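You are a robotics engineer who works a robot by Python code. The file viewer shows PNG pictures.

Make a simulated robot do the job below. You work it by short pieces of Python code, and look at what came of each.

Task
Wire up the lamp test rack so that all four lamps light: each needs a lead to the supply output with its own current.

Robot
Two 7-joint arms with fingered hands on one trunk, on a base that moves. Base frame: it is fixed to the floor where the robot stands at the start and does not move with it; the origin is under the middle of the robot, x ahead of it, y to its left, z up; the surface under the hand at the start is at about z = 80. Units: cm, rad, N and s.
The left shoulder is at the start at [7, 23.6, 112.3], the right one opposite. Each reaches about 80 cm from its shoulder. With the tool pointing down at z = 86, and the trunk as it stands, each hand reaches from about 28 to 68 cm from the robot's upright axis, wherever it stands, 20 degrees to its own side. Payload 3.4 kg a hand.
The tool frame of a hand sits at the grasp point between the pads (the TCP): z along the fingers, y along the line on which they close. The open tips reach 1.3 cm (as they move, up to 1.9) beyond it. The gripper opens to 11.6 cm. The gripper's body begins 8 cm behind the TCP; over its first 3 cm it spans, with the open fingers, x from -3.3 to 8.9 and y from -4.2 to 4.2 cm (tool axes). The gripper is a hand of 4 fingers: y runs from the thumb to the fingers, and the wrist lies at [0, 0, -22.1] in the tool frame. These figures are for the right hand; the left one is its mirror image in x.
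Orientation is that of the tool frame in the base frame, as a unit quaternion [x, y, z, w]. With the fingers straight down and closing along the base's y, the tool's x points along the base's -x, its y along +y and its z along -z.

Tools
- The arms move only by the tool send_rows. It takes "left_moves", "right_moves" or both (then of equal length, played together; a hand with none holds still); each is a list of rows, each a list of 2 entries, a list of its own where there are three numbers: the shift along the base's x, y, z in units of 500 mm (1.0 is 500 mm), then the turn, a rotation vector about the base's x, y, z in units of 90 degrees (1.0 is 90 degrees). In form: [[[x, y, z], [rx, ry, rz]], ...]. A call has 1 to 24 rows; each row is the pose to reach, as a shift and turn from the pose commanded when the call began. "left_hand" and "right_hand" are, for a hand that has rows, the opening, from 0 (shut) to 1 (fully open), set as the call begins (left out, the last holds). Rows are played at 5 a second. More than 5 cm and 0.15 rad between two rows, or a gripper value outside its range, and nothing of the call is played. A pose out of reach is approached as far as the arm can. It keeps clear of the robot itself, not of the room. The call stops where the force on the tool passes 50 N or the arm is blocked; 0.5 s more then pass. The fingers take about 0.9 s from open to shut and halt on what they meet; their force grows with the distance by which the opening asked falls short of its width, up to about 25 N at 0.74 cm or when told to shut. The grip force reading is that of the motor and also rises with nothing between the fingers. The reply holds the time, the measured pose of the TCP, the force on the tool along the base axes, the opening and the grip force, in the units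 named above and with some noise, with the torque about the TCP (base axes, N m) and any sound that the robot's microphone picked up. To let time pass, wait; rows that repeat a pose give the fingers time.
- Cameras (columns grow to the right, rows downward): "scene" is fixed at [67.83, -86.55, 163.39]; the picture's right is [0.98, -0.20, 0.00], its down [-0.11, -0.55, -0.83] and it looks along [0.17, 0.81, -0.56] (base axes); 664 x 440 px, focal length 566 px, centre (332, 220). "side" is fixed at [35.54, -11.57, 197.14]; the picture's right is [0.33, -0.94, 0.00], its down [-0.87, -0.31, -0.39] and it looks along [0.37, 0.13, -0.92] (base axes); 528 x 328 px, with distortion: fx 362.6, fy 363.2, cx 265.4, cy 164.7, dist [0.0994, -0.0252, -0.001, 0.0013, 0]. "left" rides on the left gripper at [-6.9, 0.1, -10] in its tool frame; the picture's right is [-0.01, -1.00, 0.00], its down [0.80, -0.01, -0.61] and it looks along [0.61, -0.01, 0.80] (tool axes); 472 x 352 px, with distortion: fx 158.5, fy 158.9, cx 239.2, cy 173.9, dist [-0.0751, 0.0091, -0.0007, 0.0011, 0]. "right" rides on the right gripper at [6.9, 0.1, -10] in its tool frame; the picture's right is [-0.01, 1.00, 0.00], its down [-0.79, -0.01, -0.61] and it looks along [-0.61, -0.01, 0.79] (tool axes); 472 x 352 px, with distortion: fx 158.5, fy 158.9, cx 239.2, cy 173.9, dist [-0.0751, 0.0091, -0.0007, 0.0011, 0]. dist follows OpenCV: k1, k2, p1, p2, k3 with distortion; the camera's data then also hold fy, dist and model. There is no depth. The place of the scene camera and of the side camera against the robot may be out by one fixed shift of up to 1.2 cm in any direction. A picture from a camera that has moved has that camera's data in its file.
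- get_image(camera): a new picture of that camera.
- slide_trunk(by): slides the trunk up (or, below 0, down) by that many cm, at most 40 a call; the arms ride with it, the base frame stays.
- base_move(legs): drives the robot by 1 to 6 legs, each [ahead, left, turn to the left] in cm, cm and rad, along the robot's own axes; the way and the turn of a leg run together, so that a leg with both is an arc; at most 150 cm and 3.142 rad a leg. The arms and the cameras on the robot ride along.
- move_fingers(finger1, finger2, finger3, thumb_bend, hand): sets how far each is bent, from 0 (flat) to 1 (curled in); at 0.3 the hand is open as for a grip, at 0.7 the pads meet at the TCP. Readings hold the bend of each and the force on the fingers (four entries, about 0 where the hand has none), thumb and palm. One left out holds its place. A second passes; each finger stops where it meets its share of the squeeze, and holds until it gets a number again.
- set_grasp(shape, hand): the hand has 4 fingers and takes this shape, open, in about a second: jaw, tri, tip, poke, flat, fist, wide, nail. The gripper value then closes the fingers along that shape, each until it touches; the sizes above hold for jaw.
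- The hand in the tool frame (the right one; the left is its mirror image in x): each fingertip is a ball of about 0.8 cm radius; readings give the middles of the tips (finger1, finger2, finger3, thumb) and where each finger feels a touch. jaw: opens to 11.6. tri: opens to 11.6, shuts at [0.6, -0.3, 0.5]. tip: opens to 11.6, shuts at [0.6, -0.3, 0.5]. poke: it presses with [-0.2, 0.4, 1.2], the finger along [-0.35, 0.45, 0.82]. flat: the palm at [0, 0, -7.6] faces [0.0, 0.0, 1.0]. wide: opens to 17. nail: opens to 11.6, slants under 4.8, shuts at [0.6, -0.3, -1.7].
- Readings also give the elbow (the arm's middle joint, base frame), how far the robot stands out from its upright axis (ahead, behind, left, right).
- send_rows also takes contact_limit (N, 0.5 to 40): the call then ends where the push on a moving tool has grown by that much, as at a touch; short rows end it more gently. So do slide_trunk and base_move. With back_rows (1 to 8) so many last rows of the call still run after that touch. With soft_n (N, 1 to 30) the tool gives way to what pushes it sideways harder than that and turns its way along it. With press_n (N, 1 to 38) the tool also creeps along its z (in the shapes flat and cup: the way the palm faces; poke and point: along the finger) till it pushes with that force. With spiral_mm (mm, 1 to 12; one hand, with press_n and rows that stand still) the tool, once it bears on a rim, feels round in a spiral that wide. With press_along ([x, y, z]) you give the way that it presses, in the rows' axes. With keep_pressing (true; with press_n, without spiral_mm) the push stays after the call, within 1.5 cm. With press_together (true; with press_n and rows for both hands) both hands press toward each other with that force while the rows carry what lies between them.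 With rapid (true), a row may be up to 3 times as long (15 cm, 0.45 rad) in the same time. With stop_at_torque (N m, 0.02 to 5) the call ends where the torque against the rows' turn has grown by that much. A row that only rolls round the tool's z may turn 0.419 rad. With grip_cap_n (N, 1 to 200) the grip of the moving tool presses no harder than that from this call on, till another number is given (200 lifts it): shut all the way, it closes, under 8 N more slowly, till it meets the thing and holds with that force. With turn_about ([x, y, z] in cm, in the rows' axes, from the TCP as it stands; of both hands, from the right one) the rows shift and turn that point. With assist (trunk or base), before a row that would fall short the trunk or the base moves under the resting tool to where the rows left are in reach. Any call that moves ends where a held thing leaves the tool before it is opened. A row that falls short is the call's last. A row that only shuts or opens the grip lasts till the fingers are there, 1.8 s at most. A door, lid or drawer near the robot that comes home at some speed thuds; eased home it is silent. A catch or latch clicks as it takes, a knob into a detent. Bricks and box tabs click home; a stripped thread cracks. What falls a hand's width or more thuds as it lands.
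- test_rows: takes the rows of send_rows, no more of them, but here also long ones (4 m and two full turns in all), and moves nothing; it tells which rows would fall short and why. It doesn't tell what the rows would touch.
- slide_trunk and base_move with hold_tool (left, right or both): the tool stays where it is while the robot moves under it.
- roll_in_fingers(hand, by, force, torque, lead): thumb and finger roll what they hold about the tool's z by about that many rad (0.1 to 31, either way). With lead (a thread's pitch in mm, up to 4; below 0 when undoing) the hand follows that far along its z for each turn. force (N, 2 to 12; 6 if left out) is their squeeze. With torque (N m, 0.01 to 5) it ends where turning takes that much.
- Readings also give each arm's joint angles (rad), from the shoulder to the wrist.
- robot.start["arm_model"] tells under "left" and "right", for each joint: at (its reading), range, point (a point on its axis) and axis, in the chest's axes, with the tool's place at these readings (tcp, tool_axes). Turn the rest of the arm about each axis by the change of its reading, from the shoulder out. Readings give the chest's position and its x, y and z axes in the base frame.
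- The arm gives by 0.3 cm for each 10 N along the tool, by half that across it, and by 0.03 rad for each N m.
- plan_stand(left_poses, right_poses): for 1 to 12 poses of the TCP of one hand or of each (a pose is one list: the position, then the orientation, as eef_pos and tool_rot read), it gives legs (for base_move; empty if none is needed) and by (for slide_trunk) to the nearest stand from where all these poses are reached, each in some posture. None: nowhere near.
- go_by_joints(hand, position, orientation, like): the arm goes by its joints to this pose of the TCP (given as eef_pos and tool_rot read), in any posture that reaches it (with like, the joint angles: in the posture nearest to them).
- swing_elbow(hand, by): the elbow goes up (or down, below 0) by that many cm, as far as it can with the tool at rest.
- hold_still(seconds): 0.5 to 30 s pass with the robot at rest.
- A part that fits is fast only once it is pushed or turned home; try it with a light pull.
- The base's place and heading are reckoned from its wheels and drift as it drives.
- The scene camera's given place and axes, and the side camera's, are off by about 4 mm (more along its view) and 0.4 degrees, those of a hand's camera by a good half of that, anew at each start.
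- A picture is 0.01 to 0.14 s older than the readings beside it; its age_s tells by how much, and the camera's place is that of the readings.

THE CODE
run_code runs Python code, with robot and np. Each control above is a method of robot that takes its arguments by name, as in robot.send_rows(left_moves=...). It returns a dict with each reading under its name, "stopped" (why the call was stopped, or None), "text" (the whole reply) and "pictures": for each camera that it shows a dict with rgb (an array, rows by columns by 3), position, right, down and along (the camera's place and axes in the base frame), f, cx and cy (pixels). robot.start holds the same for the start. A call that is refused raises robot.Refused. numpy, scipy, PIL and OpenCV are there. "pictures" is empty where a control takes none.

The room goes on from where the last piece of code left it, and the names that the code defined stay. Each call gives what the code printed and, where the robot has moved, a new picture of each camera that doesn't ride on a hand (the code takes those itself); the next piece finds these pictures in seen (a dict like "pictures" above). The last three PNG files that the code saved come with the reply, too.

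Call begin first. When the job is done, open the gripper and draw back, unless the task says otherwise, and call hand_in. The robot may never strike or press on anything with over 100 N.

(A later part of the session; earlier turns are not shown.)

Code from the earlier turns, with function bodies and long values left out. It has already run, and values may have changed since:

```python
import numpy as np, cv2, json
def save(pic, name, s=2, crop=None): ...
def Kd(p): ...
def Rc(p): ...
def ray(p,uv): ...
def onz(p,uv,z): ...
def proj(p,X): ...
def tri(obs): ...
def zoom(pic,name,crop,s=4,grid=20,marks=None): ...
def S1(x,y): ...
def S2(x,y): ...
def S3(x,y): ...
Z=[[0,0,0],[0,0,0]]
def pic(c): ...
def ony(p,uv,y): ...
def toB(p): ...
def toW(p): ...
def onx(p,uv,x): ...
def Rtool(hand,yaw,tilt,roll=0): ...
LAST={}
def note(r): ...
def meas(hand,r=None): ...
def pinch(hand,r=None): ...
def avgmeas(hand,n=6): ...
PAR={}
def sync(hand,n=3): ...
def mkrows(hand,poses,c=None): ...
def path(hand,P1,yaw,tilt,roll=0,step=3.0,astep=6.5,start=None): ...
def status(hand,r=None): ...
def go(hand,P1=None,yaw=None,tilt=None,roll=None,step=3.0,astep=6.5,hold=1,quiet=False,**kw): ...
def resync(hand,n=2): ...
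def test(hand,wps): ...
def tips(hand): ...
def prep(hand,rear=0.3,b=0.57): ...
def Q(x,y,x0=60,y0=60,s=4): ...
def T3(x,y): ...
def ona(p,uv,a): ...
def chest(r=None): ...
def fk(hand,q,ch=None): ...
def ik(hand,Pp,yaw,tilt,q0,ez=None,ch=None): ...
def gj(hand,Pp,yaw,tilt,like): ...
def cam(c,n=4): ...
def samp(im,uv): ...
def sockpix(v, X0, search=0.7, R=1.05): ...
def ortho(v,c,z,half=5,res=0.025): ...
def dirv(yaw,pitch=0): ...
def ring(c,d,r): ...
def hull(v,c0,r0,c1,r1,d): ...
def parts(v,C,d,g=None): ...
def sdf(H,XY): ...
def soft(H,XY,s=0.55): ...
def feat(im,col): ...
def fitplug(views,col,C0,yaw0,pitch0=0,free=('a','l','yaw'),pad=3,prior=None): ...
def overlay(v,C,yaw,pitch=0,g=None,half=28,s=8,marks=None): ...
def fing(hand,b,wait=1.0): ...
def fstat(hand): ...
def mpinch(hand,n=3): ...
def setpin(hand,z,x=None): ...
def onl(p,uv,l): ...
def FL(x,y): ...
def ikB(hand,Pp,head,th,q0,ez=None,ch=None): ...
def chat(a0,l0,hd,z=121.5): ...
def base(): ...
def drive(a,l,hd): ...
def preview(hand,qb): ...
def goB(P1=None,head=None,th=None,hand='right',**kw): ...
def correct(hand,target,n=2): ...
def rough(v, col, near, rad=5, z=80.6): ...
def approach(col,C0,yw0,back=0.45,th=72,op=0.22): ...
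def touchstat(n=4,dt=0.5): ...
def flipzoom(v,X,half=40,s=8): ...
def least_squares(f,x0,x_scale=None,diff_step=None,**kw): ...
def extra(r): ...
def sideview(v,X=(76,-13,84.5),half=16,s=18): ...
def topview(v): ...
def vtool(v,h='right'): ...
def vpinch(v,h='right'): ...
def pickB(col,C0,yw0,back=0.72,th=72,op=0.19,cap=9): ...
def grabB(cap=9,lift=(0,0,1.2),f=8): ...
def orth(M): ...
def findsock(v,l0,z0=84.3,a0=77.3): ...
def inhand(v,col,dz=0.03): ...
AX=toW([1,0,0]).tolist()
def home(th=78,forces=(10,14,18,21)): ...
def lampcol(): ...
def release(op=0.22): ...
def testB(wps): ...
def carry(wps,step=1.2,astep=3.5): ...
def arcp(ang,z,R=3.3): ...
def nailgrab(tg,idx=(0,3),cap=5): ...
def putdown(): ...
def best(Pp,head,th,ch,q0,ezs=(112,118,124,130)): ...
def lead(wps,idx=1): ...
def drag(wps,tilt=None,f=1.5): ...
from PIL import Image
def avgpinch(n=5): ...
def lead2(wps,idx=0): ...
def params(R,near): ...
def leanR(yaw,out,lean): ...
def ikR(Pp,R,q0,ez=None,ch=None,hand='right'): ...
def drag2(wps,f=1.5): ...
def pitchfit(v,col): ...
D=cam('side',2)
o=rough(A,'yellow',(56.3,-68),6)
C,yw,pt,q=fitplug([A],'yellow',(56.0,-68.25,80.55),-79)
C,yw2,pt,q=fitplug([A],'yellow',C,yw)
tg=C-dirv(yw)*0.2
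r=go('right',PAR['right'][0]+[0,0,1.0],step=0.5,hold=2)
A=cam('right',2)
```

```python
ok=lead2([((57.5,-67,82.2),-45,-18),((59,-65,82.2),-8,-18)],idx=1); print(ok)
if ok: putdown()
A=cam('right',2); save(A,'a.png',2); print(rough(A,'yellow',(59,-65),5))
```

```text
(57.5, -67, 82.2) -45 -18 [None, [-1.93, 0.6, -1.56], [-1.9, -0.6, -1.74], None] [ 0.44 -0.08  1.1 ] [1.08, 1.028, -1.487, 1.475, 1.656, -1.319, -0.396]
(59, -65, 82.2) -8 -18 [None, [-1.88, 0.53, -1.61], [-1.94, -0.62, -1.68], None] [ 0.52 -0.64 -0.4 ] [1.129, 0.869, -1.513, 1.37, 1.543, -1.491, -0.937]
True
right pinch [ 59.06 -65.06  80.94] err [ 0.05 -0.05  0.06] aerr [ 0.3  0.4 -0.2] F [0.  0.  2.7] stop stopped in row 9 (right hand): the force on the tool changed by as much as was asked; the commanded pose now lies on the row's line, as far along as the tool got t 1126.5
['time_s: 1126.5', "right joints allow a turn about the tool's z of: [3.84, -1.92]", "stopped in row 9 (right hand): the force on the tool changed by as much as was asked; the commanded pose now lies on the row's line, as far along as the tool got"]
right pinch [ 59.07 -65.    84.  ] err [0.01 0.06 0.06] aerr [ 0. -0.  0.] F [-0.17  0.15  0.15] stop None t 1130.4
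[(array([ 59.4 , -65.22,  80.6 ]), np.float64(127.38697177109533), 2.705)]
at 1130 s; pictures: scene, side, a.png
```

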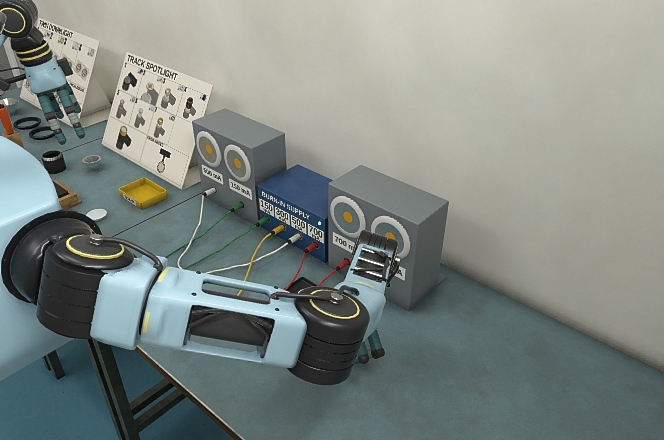

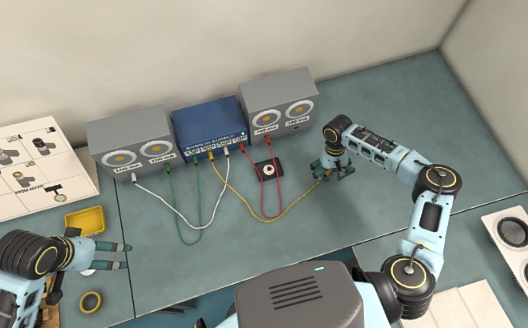

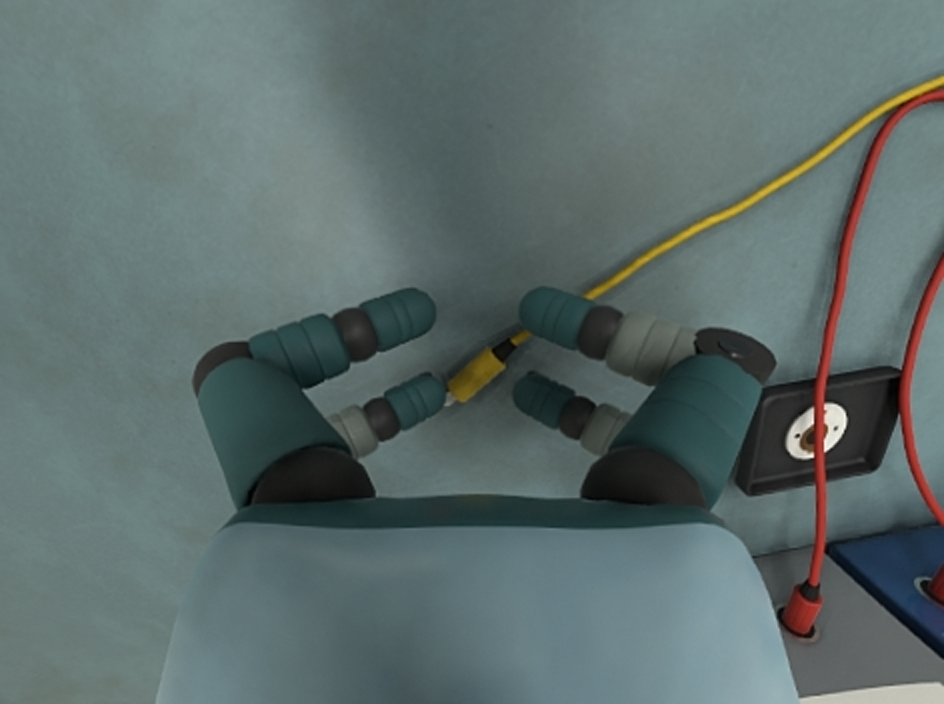

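```python
C,yw,pt,q=fitplug([A],'yellow',(59.4,-65.22,80.55),-52)
go('right',(57,-64,93),0,-10,0,hold=0,quiet=True)
note(robot.set_grasp(shape='jaw',hand='right')); note(robot.send_rows(right_moves=[Z]*5,right_hand=0.25))
resync('right'); setpin('right',0.5,-1.9)
for b in [(12.5,-35,0),(6,-33,0),(6,-28,0)]:
    q=np.array([1.3,0.7,-1.9,2.0,0.3,-1.6,-2.5]); print(b)
    for P_,h in [((58.5,-64,85),-50),((58.9,-64.6,81),-50),((62,-62,85),-25),((68.8,-59.4,84.6),0),((75.5,-59.4,84.6),0)]:
        q,e,el=ikB('right',P_,h,72,q,ez=113,ch=chat(*b)); print('  ',P_,h,q.round(2),e,el.round(0))
```

```text
{'a': 59.34, 'l': -65.15, 'yaw': -54.8} rms 0.072
(12.5, -35, 0)
   (58.5, -64, 85) -50 [ 1.33  0.54 -2.26  1.85  0.33 -1.96 -2.14] 0.01 [ 43. -71. 114.]
   (58.9, -64.6, 81) -50 [ 1.31  0.43 -2.38  1.7   0.4  -1.86 -2.03] 0.0 [ 43. -68. 113.]
   (62, -62, 85) -25 [ 1.23  0.79 -2.18  1.96 -0.21 -1.64 -2.44] 0.0 [ 38. -76. 113.]
   (68.8, -59.4, 84.6) 0 [ 1.15  0.94 -2.01  1.81 -0.53 -1.02 -2.56] 0.0 [ 35. -79. 113.]
   (75.5, -59.4, 84.6) 0 [ 1.21  0.79 -2.    1.55 -0.46 -0.88 -2.52] 0.0 [ 38. -76. 113.]
(6, -33, 0)
   (58.5, -64, 85) -50 [ 1.27  0.58 -2.1   1.65  0.23 -1.79 -2.33] 0.0 [ 35. -70. 113.]
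   (58.9, -64.6, 81) -50 [ 1.3   0.44 -2.31  1.49  0.36 -1.68 -2.17] 0.0 [ 37. -66. 113.]
   (62, -62, 85) -25 [ 1.22  0.78 -2.06  1.76 -0.18 -1.43 -2.51] 0.0 [ 32. -74. 113.]
   (68.8, -59.4, 84.6) 0 [ 1.19  0.85 -1.97  1.56 -0.5  -0.84 -2.51] 0.0 [ 31. -75. 113.]
   (75.5, -59.4, 84.6) 0 [ 1.25  0.65 -2.03  1.23 -0.45 -0.68 -2.4 ] 0.0 [ 34. -71. 113.]
(6, -28, 0)
   (58.5, -64, 85) -50 [ 1.23  0.74 -2.05  1.68  0.11 -1.71 -2.39] 0.0 [ 33. -68. 113.]
   (58.9, -64.6, 81) -50 [ 1.28  0.6  -2.26  1.53  0.23 -1.62 -2.21] 0.0 [ 35. -65. 113.]
   (62, -62, 85) -25 [ 1.15  0.94 -1.97  1.77 -0.27 -1.31 -2.54] 0.0 [ 29. -72. 113.]
   (68.8, -59.4, 84.6) 0 [ 1.12  0.96 -1.89  1.53 -0.61 -0.71 -2.46] 0.0 [ 28. -72. 113.]
   (75.5, -59.4, 84.6) 0 [ 1.22  0.74 -1.99  1.19 -0.59 -0.58 -2.31] 0.0 [ 33. -68. 113.]
at 1136 s; pictures: scene, side
```

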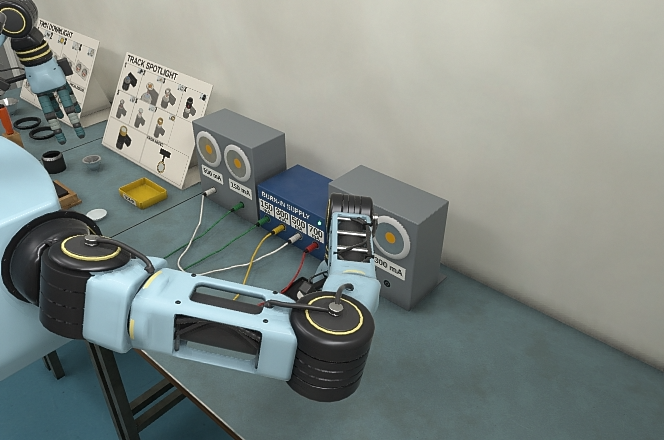

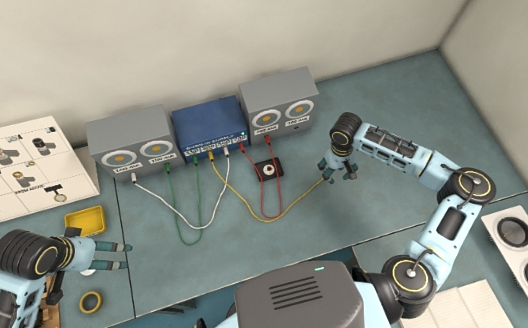

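```python
drive(5,-29,0)
for p,y,t in [((55,-62,93),90,-18),((57,-63,90),120,-48),((58.3,-63.7,85),125,-72)]:
    r=go('right',p,y,t,0,hold=1); print(r['right_joint angles'],toB(r['right_elbow']))
    if r['stopped']: break
A=cam('right',2); o=rough(A,'yellow',(59.3,-65.2),5); print(o); save(A,'a.png',2)
testB([((58.9,-64.6,81),-55,72),((62,-62,85),-25,72),((68.8,-59.4,84.6),0,72),((75.5,-59.4,84.6),0,78)])
```

```text
base [  5.11 -28.94   0.08] None
{'right': (array([ 48.99, -57.97,  90.85]), np.float64(-0.03427305329936082), np.float64(-9.867161330790063), np.float64(0.15373885612849408)), 'left': (array([ 40.21,   6.12, 113.24]), np.float64(-24.92322792294951), np.float64(9.780655392728931), np.float64(-0.2277220847202426))}
right pinch [ 55.11 -62.04  92.92] err [ 0.12 -0.04 -0.08] aerr [ 0.1 -0.1  0.3] F [-0.52 -0.36 -0.4 ] stop None t 1144.3
[1.4, 0.972, -1.522, 1.646, 1.222, -1.679, -2.471] [ 29.72 -73.76 118.14]
right pinch [ 56.96 -62.82  90.01] err [-0.05  0.18  0.01] aerr [ 0.1 -0.  -0.2] F [-0.04 -0.72  0.9 ] stop None t 1146.8
[1.419, 0.876, -1.827, 1.824, 0.646, -1.669, -2.574] [ 31.16 -71.94 117.15]
right pinch [ 58.25 -63.61  85.17] err [-0.05  0.09  0.17] aerr [-0.   0.1  0.1] F [-0.54 -0.72 -0.1 ] stop None t 1148.5
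[1.264, 0.653, -2.046, 1.625, 0.234, -1.782, -2.367] [ 33.6  -67.22 112.55]
[(array([ 60.06, -65.52,  80.6 ]), np.float64(125.7251313361057), 3.7325000000000004)]
4 every row is in reach
right fingertips at the last pose, as now bent (base frame): [[98.0, -3.3, 88.3], [97.4, -3.9, 84.6], [94.7, -0.2, 84.6], [95.2, 0.1, 88.2]]
at 1149 s; pictures: scene, side, a.png
```

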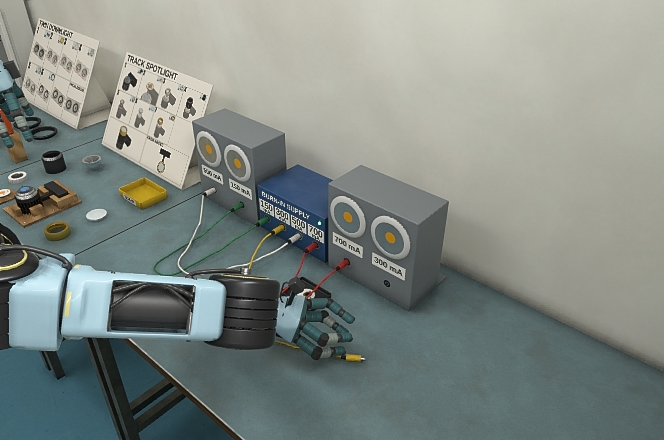

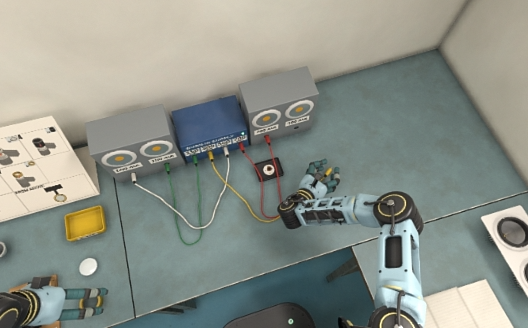

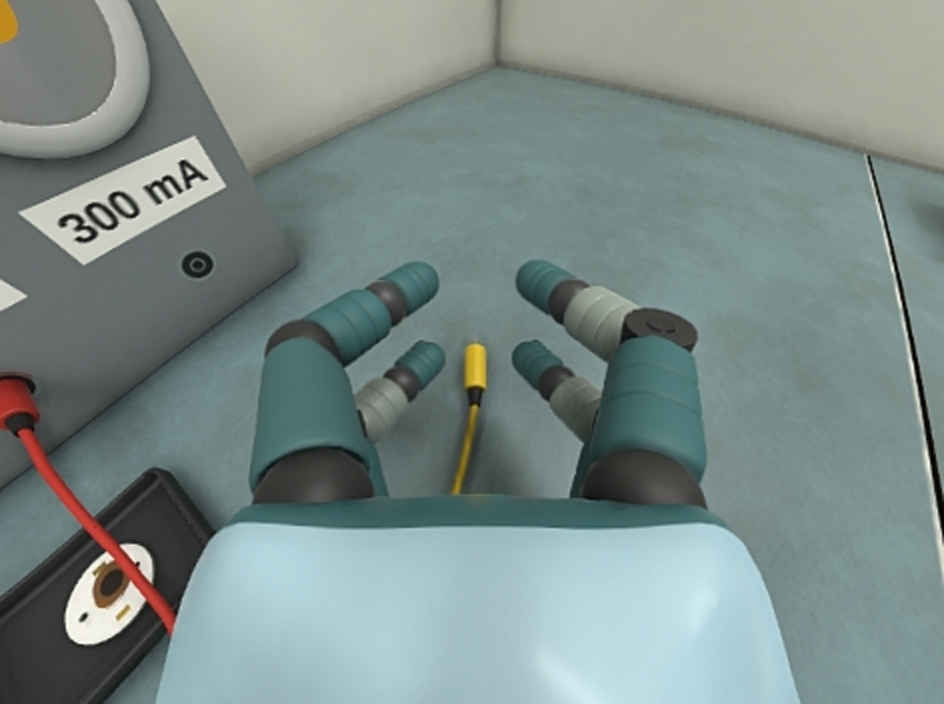

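```python
C,yw,ims=pickB('yellow',o[0][0],-54.5)
print(LAST['r']['right_joint angles'])
Image.fromarray(np.hstack([ims[0][:576],ims[1][:576]])).save('p.png')
```

```text
{'a': 59.93, 'l': -65.34, 'yaw': -55.6} rms 0.099
{'a': 59.81, 'l': -65.23, 'yaw': -55.57} rms 0.098
trim [ 0.13 -0.06 -0.26] 0.02600145855203806
right pinch [ 59.35 -64.71  81.18] err [-0.13  0.11 -0.07] aerr [ 0.2 -0.1  0.3] F [ 0.22 -0.01 -0.24] stop None t 1153.4
tips [-1.93  1.87  0.56 -1.88 -1.94  0.47] bend [0.62, 0.63, 0.63, 0.63] ff [0.0, 0.0, 0.0, 0.0, 0.0, 0.1] touch None F [ 0.22 -0.01 -0.24]
[1.183, 0.588, -2.051, 1.44, 0.216, -1.679, -2.328]
at 1153 s; pictures: scene, side, p.png
```

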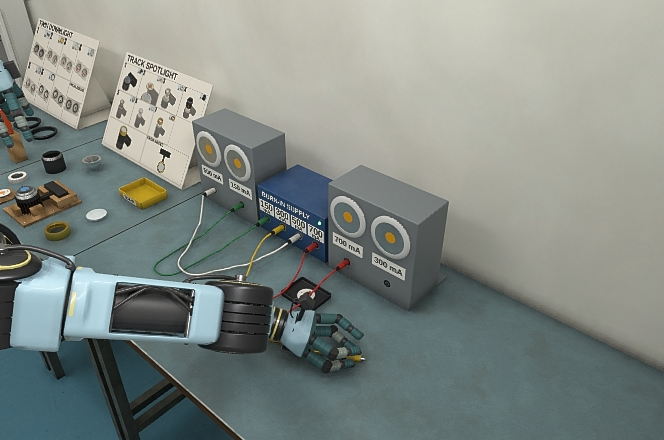

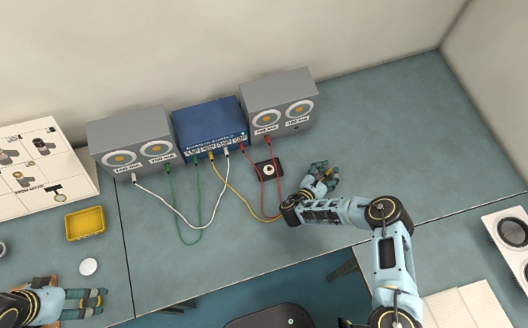

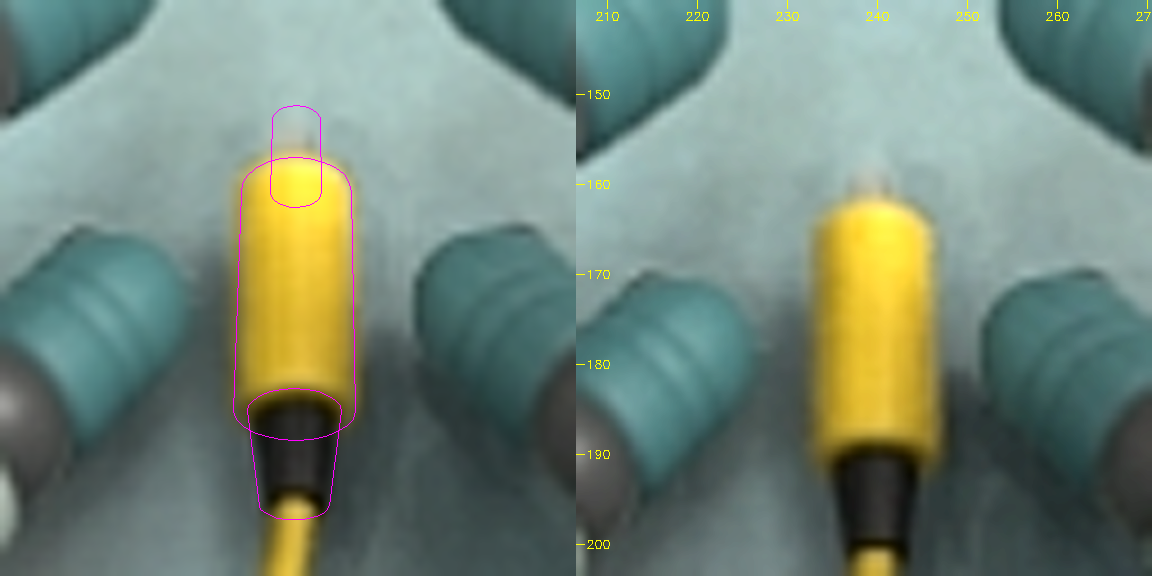

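```python
goB(PAR['right'][0]-dirv(yw)*0.15+dirv(yw-90)*0.07,step=0.2,hold=2)
ok=grabB(); print(ok)
A=cam('right',2); Image.fromarray(topview(A)).save('p.png'); inhand(A,'yellow'); pitchfit(A,'yellow')
```

```text
right pinch [ 59.39 -64.7   81.26] err [0.05 0.04 0.01] aerr [ 0.1 -0.1  0.4] F [-0.25 -0.03  0.17] stop None t 1154.1
[ 59.39 -64.7   80.6 ] []
tips [-1.93  1.87  0.56 -1.93 -1.81  0.56] bend [0.62, 0.62, 0.63, 0.63] ff [0.1, 6.2, 3.1, 0.1, 0.1, 0.1] touch [None, [-2.29, 2.07, 1.29], [-2.32, -2.08, 1.16], None] F [ 0.05 -0.49  3.54]
[ 59.32 -64.71  80.62] []
tips [-1.95  1.52  0.59 -1.86 -0.86  0.4 ] bend [0.71, 0.65, 0.7, 0.7] ff [0.0, 16.7, 8.8, 0.0, 0.0, 0.1] touch [None, [-2.09, 1.32, 1.05], [-1.9, -0.29, 0.49], None] F [-1.74 -1.1   7.6 ]
right pinch [ 59.24 -64.7   81.77] err [-0.08 -0.   -0.35] aerr [0.4 0.  0.2] F [ 0.19  0.11 -0.29] stop None t 1159.5
t 1161.0 touch [-1.91  1.04  0.61 -1.91 -0.33  0.5 ] tips [-1.95  1.52  0.59 -1.86 -0.86  0.4 ] f [9.3  9.23]
True
{'a': 59.27, 'l': -65.42, 'yaw': -56.09} rms 0.139
pinch [ 59.16 -64.71  81.75] C-pinch [ 0.11 -0.72  0.03] yaw-hd -0.9 tip [ 60.58 -67.37  81.78]
{'a': 59.29, 'l': -65.45, 'yaw': -56.07, 'pitch': 3.79} rms 0.129
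at 1162 s; pictures: scene, side, p.png
```

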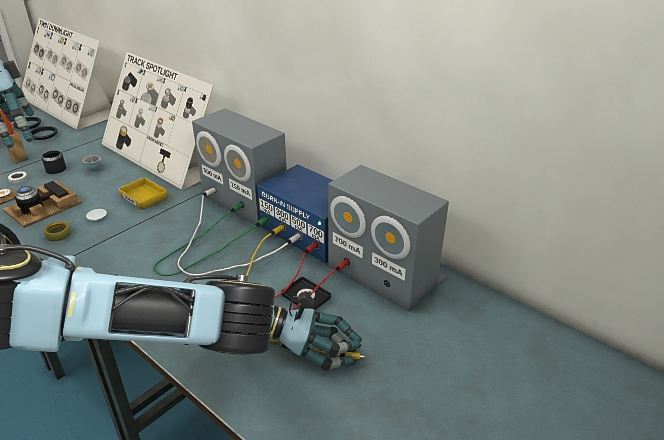

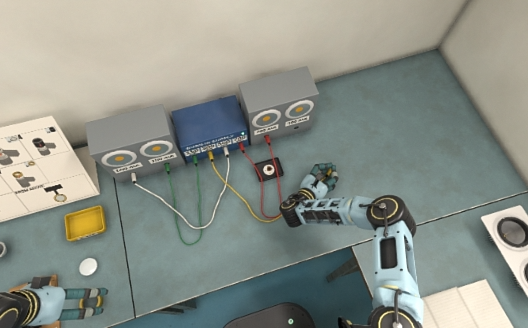

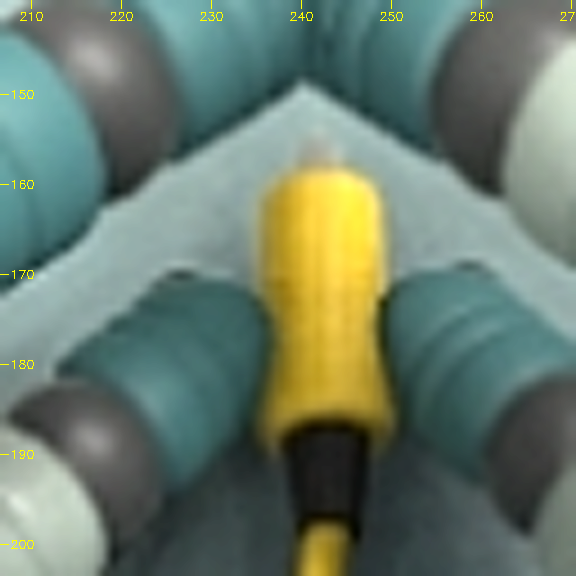

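```python
ok=carry([((60,-63,84),-35),((62,-60.5,85),-8),((68.8,-59.1,84.65),0)]); print(ok)
if ok:
    V0=cam('right',3); X,s=findsock(V0,-59.4,84.45,77.5); C,yw,tip=inhand(V0,'yellow'); pitchfit(V0,'yellow'); save(V0,'a.png',2); Image.fromarray(zoom(V0,None,(190,95,290,205),7,10)).save('p.png')
```

```text
(60, -63, 84) -35 touch [[-1.85, 1.0, 0.6], [-1.87, -0.33, 0.49]] F [ 0.38 -0.16 -0.5 ] q [1.316, 0.78, -2.182, 1.74, -0.026, -1.525, -2.396]
(62, -60.5, 85) -8 touch [[-1.87, 1.02, 0.61], [-1.91, -0.28, 0.49]] F [0.56 1.08 0.7 ] q [1.36, 0.995, -2.227, 1.817, -0.442, -1.072, -2.447]
(68.8, -59.1, 84.65) 0 touch [[-1.9, 1.01, 0.59], [-1.88, -0.34, 0.42]] F [-1.32 -0.26  0.  ] q [1.356, 0.871, -2.182, 1.534, -0.517, -0.801, -2.354]
True
socket [239.09 121.04] [ 77.5  -59.22  84.28] 0.02
{'a': 69.46, 'l': -59.45, 'yaw': -0.47} rms 0.151
pinch [ 68.86 -59.16  84.57] C-pinch [ 0.61 -0.29  0.03] yaw-hd -0.2 tip [ 71.81 -59.47  84.6 ]
{'a': 69.51, 'l': -59.45, 'yaw': -0.53, 'pitch': 4.97} rms 0.136
at 1167 s; pictures: scene, side, a.png, p.png
```

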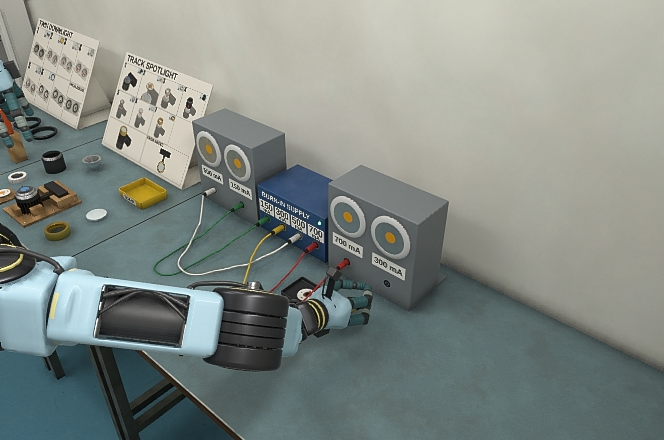

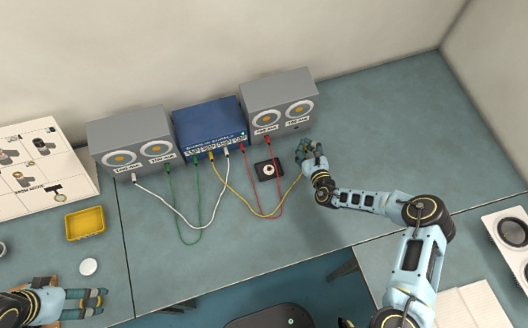

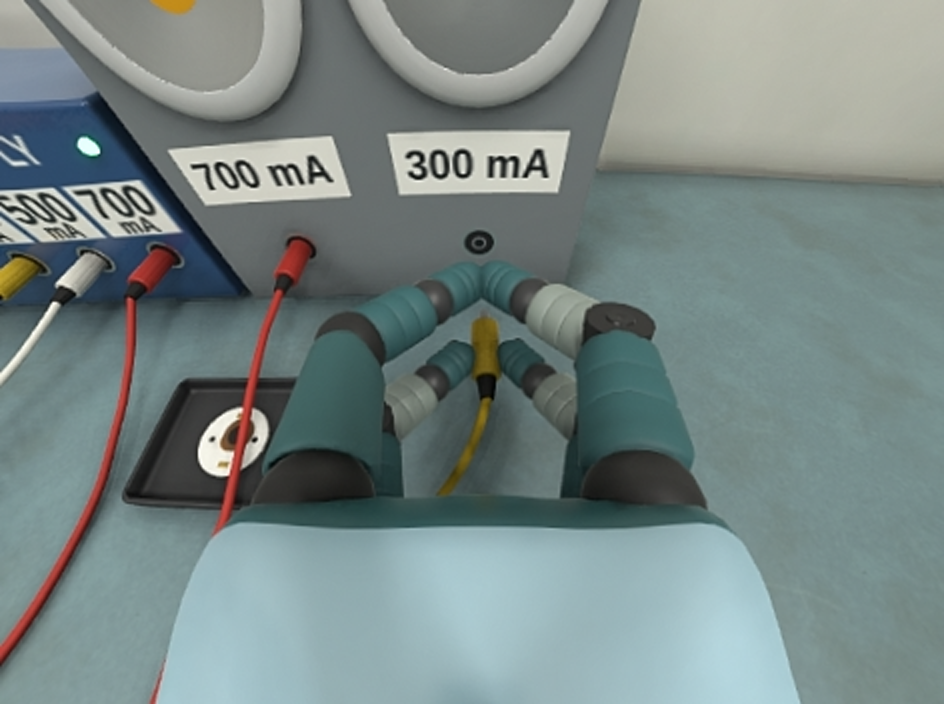

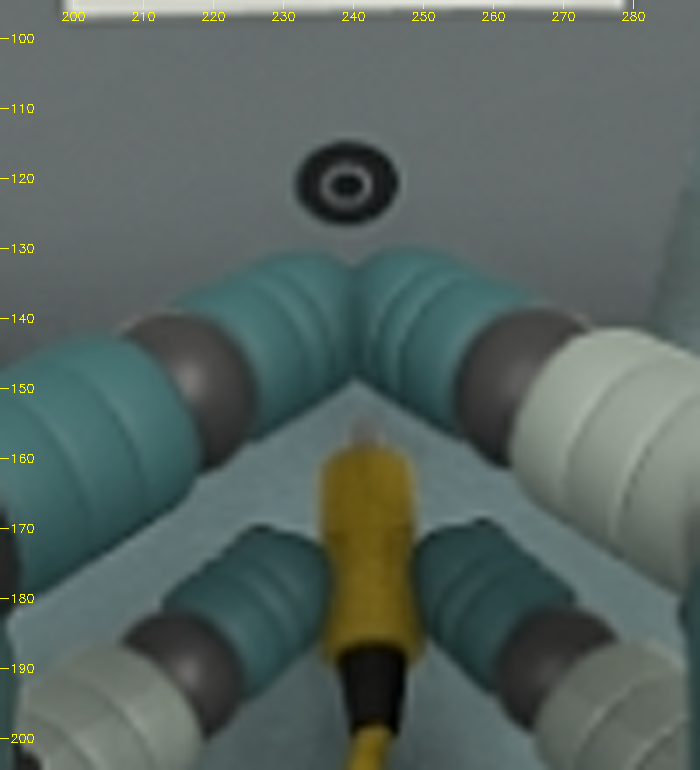

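```python
goB(PAR['right'][0]+[4.6,0.25,0.0],0.3,72,step=0.6,hold=3)
V3=cam('right',3); inhand(V3,'yellow'); pitchfit(V3,'yellow'); Image.fromarray(topview(V3)).save('p.png')
```

```text
right pinch [ 73.45 -58.9   84.82] err [ 0.05 -0.04  0.17] aerr [-0.3 -0.  -0. ] F [ 0.14  0.36 -0.51] stop None t 1169.6
{'a': 74.13, 'l': -59.23, 'yaw': 0.09} rms 0.146
pinch [ 73.54 -58.95  84.68] C-pinch [ 0.59 -0.28  0.03] yaw-hd 0.0 tip [ 76.48 -59.23  84.71]
{'a': 74.17, 'l': -59.23, 'yaw': 0.05, 'pitch': 4.12} rms 0.137
at 1170 s; pictures: scene, side, p.png
```

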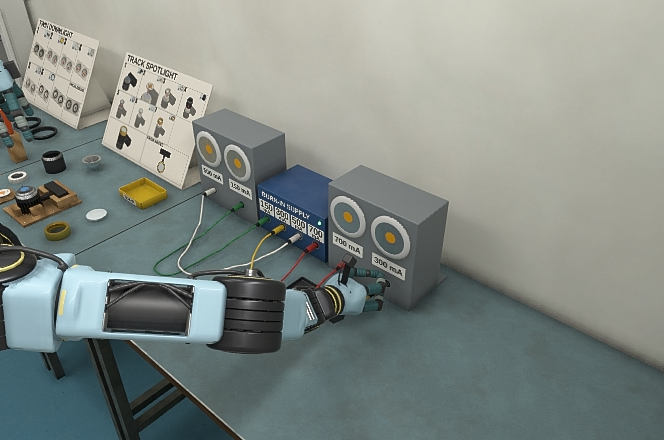

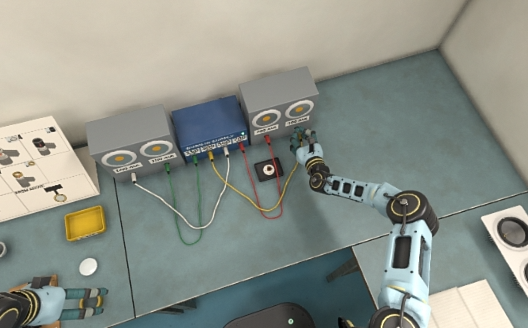

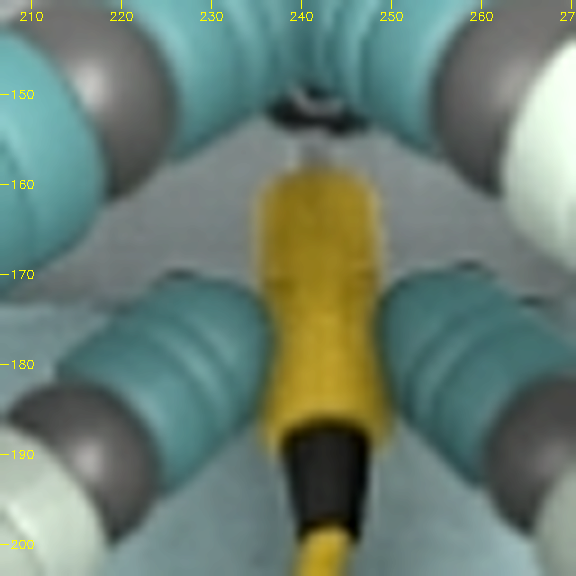

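```python
goB(PAR['right'][0]+[0.35,-0.02,0.0],step=0.2,hold=1,quiet=True)
r=goB(PAR['right'][0]+[1.3,0,0],step=0.1,hold=2,contact_limit=5); fstat('right')
V4=cam('right',2); inhand(V4,'yellow'); Image.fromarray(topview(V4)).save('p.png')
```

```text
right pinch [ 74.52 -58.91  84.75] err [-0.52 -0.03  0.1 ] aerr [-0.2  0.3 -0.2] F [-2.78 -0.53  0.4 ] stop stopped in row 13 (right hand): the force on the tool changed by as much as was asked; the commanded pose now lies on the row's line, as far along as the tool got t 1173.5
['time_s: 1173.5', "right joints allow a turn about the tool's z of: [6.283, -0.873]", "stopped in row 13 (right hand): the force on the tool changed by as much as was asked; the commanded pose now lies on the row's line, as far along as the tool got"]
tips [-1.9   1.47  0.56 -1.94 -0.79  0.42] bend [0.71, 0.65, 0.7, 0.7] ff [0.0, 10.4, 10.1, 0.1, 0.0, 0.0] touch [None, [-1.92, 1.05, 0.6], [-1.91, -0.27, 0.47], None] F [-2.16 -0.3  -0.51]
{'a': 75.09, 'l': -59.21, 'yaw': -0.78} rms 0.152
pinch [ 74.54 -58.94  84.7 ] C-pinch [ 0.55 -0.28  0.03] yaw-hd -0.9 tip [ 77.44 -59.25  84.73]
at 1175 s; pictures: scene, side, p.png
```

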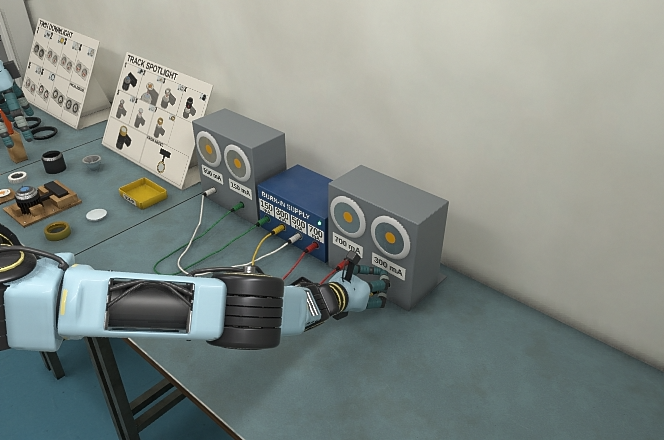

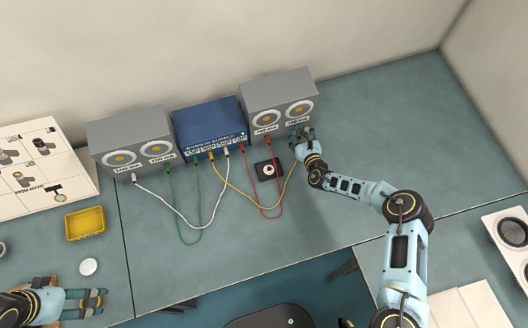

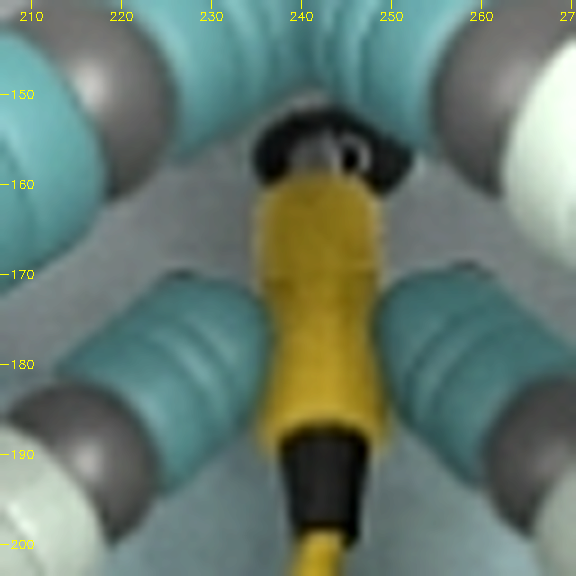

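```python
goB(PAR['right'][0]+[-0.05,-0.14,-0.03],step=0.07,hold=2); fstat('right')
r=goB(PAR['right'][0]+[0.5,0,0],step=0.1,hold=2,contact_limit=4); fstat('right')
V4=cam('right',2); inhand(V4,'yellow'); Image.fromarray(topview(V4)).save('p.png')
```

```text
right pinch [ 74.7  -58.87  84.63] err [ 0.21  0.2  -0.13] aerr [-0.  -0.3  0.1] F [-2.   -0.13 -0.51] stop None t 1175.8
tips [-1.9   1.47  0.56 -1.94 -0.79  0.42] bend [0.71, 0.65, 0.7, 0.7] ff [0.0, 10.3, 9.7, 0.0, 0.0, 0.0] touch [None, [-1.89, 1.06, 0.57], [-1.81, -0.35, 0.45], None] F [-2.   -0.13 -0.51]
right pinch [ 74.93 -59.11  84.64] err [-0.04 -0.04 -0.12] aerr [ 0.1 -0.1  0. ] F [-2.54  0.29 -1.3 ] stop stopped in row 6 (right hand): the force on the tool changed by as much as was asked; the commanded pose now lies on the row's line, as far along as the tool got t 1177.4
['time_s: 1177.4', "right joints allow a turn about the tool's z of: [6.283, -1.047]", "stopped in row 6 (right hand): the force on the tool changed by as much as was asked; the commanded pose now lies on the row's line, as far along as the tool got"]
tips [-1.9   1.47  0.56 -1.9  -0.94  0.52] bend [0.71, 0.65, 0.7, 0.7] ff [0.1, 9.9, 10.2, 0.0, 0.1, 0.0] touch [None, [-1.88, 1.07, 0.53], [-1.84, -0.32, 0.4], None] F [-2.75  0.04 -0.37]
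{'a': 75.43, 'l': -59.35, 'yaw': -0.97} rms 0.149
pinch [ 74.89 -59.08  84.58] C-pinch [ 0.54 -0.28  0.03] yaw-hd -1.0 tip [ 77.78 -59.39  84.61]
at 1178 s; pictures: scene, side, p.png
```

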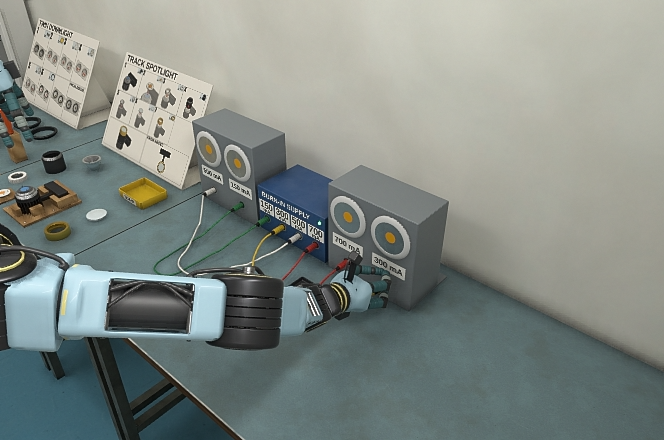

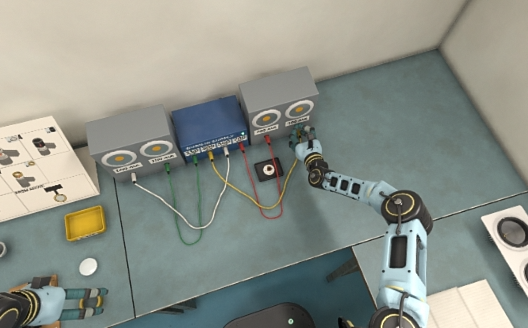

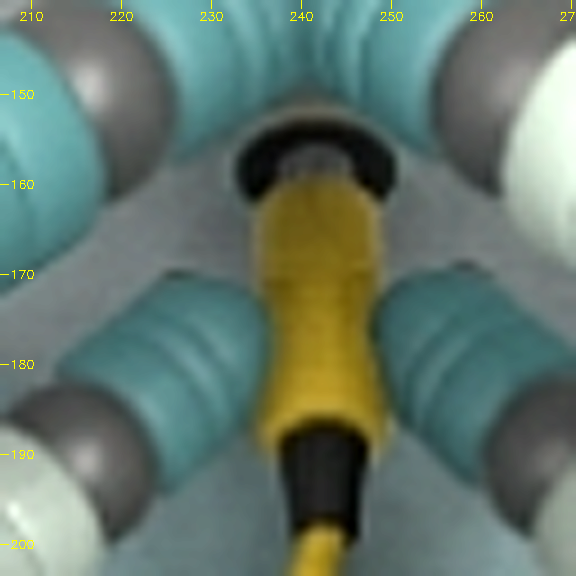

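```python
sn=home(th=78); print(sn)
V5=cam('right',2); Image.fromarray(topview(V5)).save('p.png'); print(lampcol())
```

```text
right pinch [ 74.95 -58.98  84.68] err [-0.09  0.13  0.02] aerr [ 0.1  0.2 -0. ] F [-4.04  0.29 -0.9 ] stop None t 1180.0
tips [-1.9   1.47  0.56 -1.9  -0.94  0.52] bend [0.71, 0.65, 0.7, 0.7] ff [0.0, 9.8, 10.2, 0.0, 0.1, 0.0] touch [None, [-1.88, 1.0, 0.5], [-1.81, -0.3, 0.54], None] F [-4.04  0.29 -0.9 ]
10 [ 75.07 -59.09  84.67] []
tips [-1.9   1.47  0.56 -1.95 -0.87  0.41] bend [0.71, 0.65, 0.7, 0.7] ff [0.0, 11.4, 11.4, 0.0, 0.0, 0.1] touch [None, [-2.0, 0.86, 0.54], [-1.84, -0.29, 0.51], None] F [-7.47  0.24 -1.17]
14 [ 75.53 -59.07  84.51] ['heard: snap']
tips [-1.89  1.34  0.46 -1.95 -0.87  0.41] bend [0.71, 0.65, 0.7, 0.7] ff [0.0, 11.6, 11.8, 0.0, 0.0, 0.0] touch [None, [-1.96, 0.91, 0.5], [-1.89, -0.27, 0.43], None] F [-10.53  -0.23  -0.55]
True
[[191, 136, 38], [192, 138, 39], [186, 131, 36], [184, 132, 38]]
at 1185 s; pictures: scene, side, p.png
```

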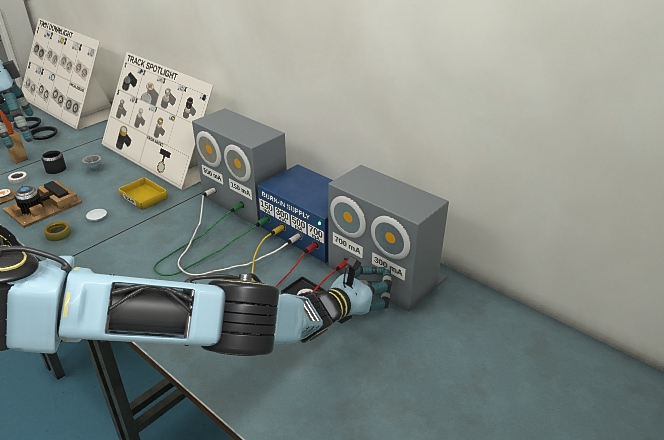

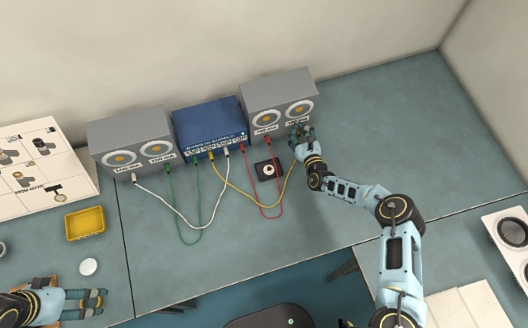

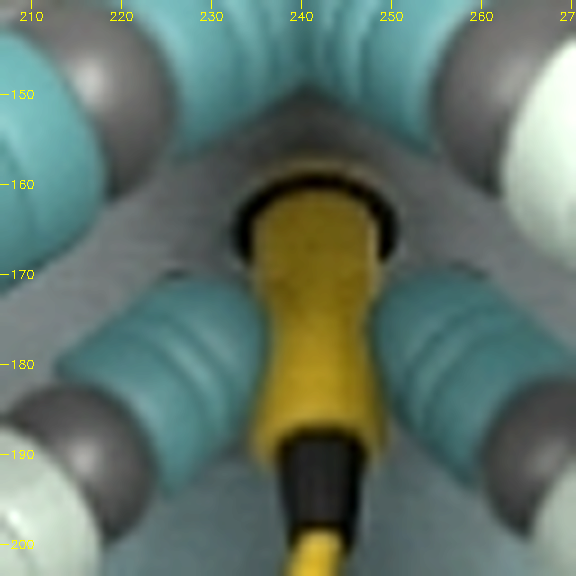

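```python
r=note(robot.send_rows(right_moves=[Z]*7,press_n=16,press_along=AX)); print(pinch('right'),toB(r['right_ft_force']),extra(r)); resync('right',1)
release()
goB(PAR['right'][0]+[-3,0,5],step=1.2,hold=0,quiet=True)
goB((58,-45,94),3,76,hold=0,quiet=True)
goB((55,-32,95),0,80,hold=1)
r=note(robot.hold_still(seconds=10)); print(extra(r)); print(lampcol())
A=cam('right',3); save(A,'a.png',2.5); S=cam('scene',3); save(S,'s.png',4,(170,90,470,330))
```

```text
[ 75.57 -59.09  84.54] [-15.08   0.59   0.2 ] []
unload [-6.32 -0.51 -0.05] []
right pinch [ 73.51 -59.14  85.8 ] err [-0.04 -0.05  0.14] aerr [-0.3  0.   0.1] F [0.05 0.38 0.19] stop None t 1192.6
right pinch [ 55.23 -31.78  94.94] err [ 0.23  0.21 -0.06] aerr [ 0.2 -0.1 -0.3] F [ 0.58 -0.56 -0.6 ] stop None t 1198.4
[]
[[190, 136, 38], [190, 136, 36], [189, 134, 40], [188, 136, 42]]
at 1208 s; pictures: scene, side, a.png, s.png
```

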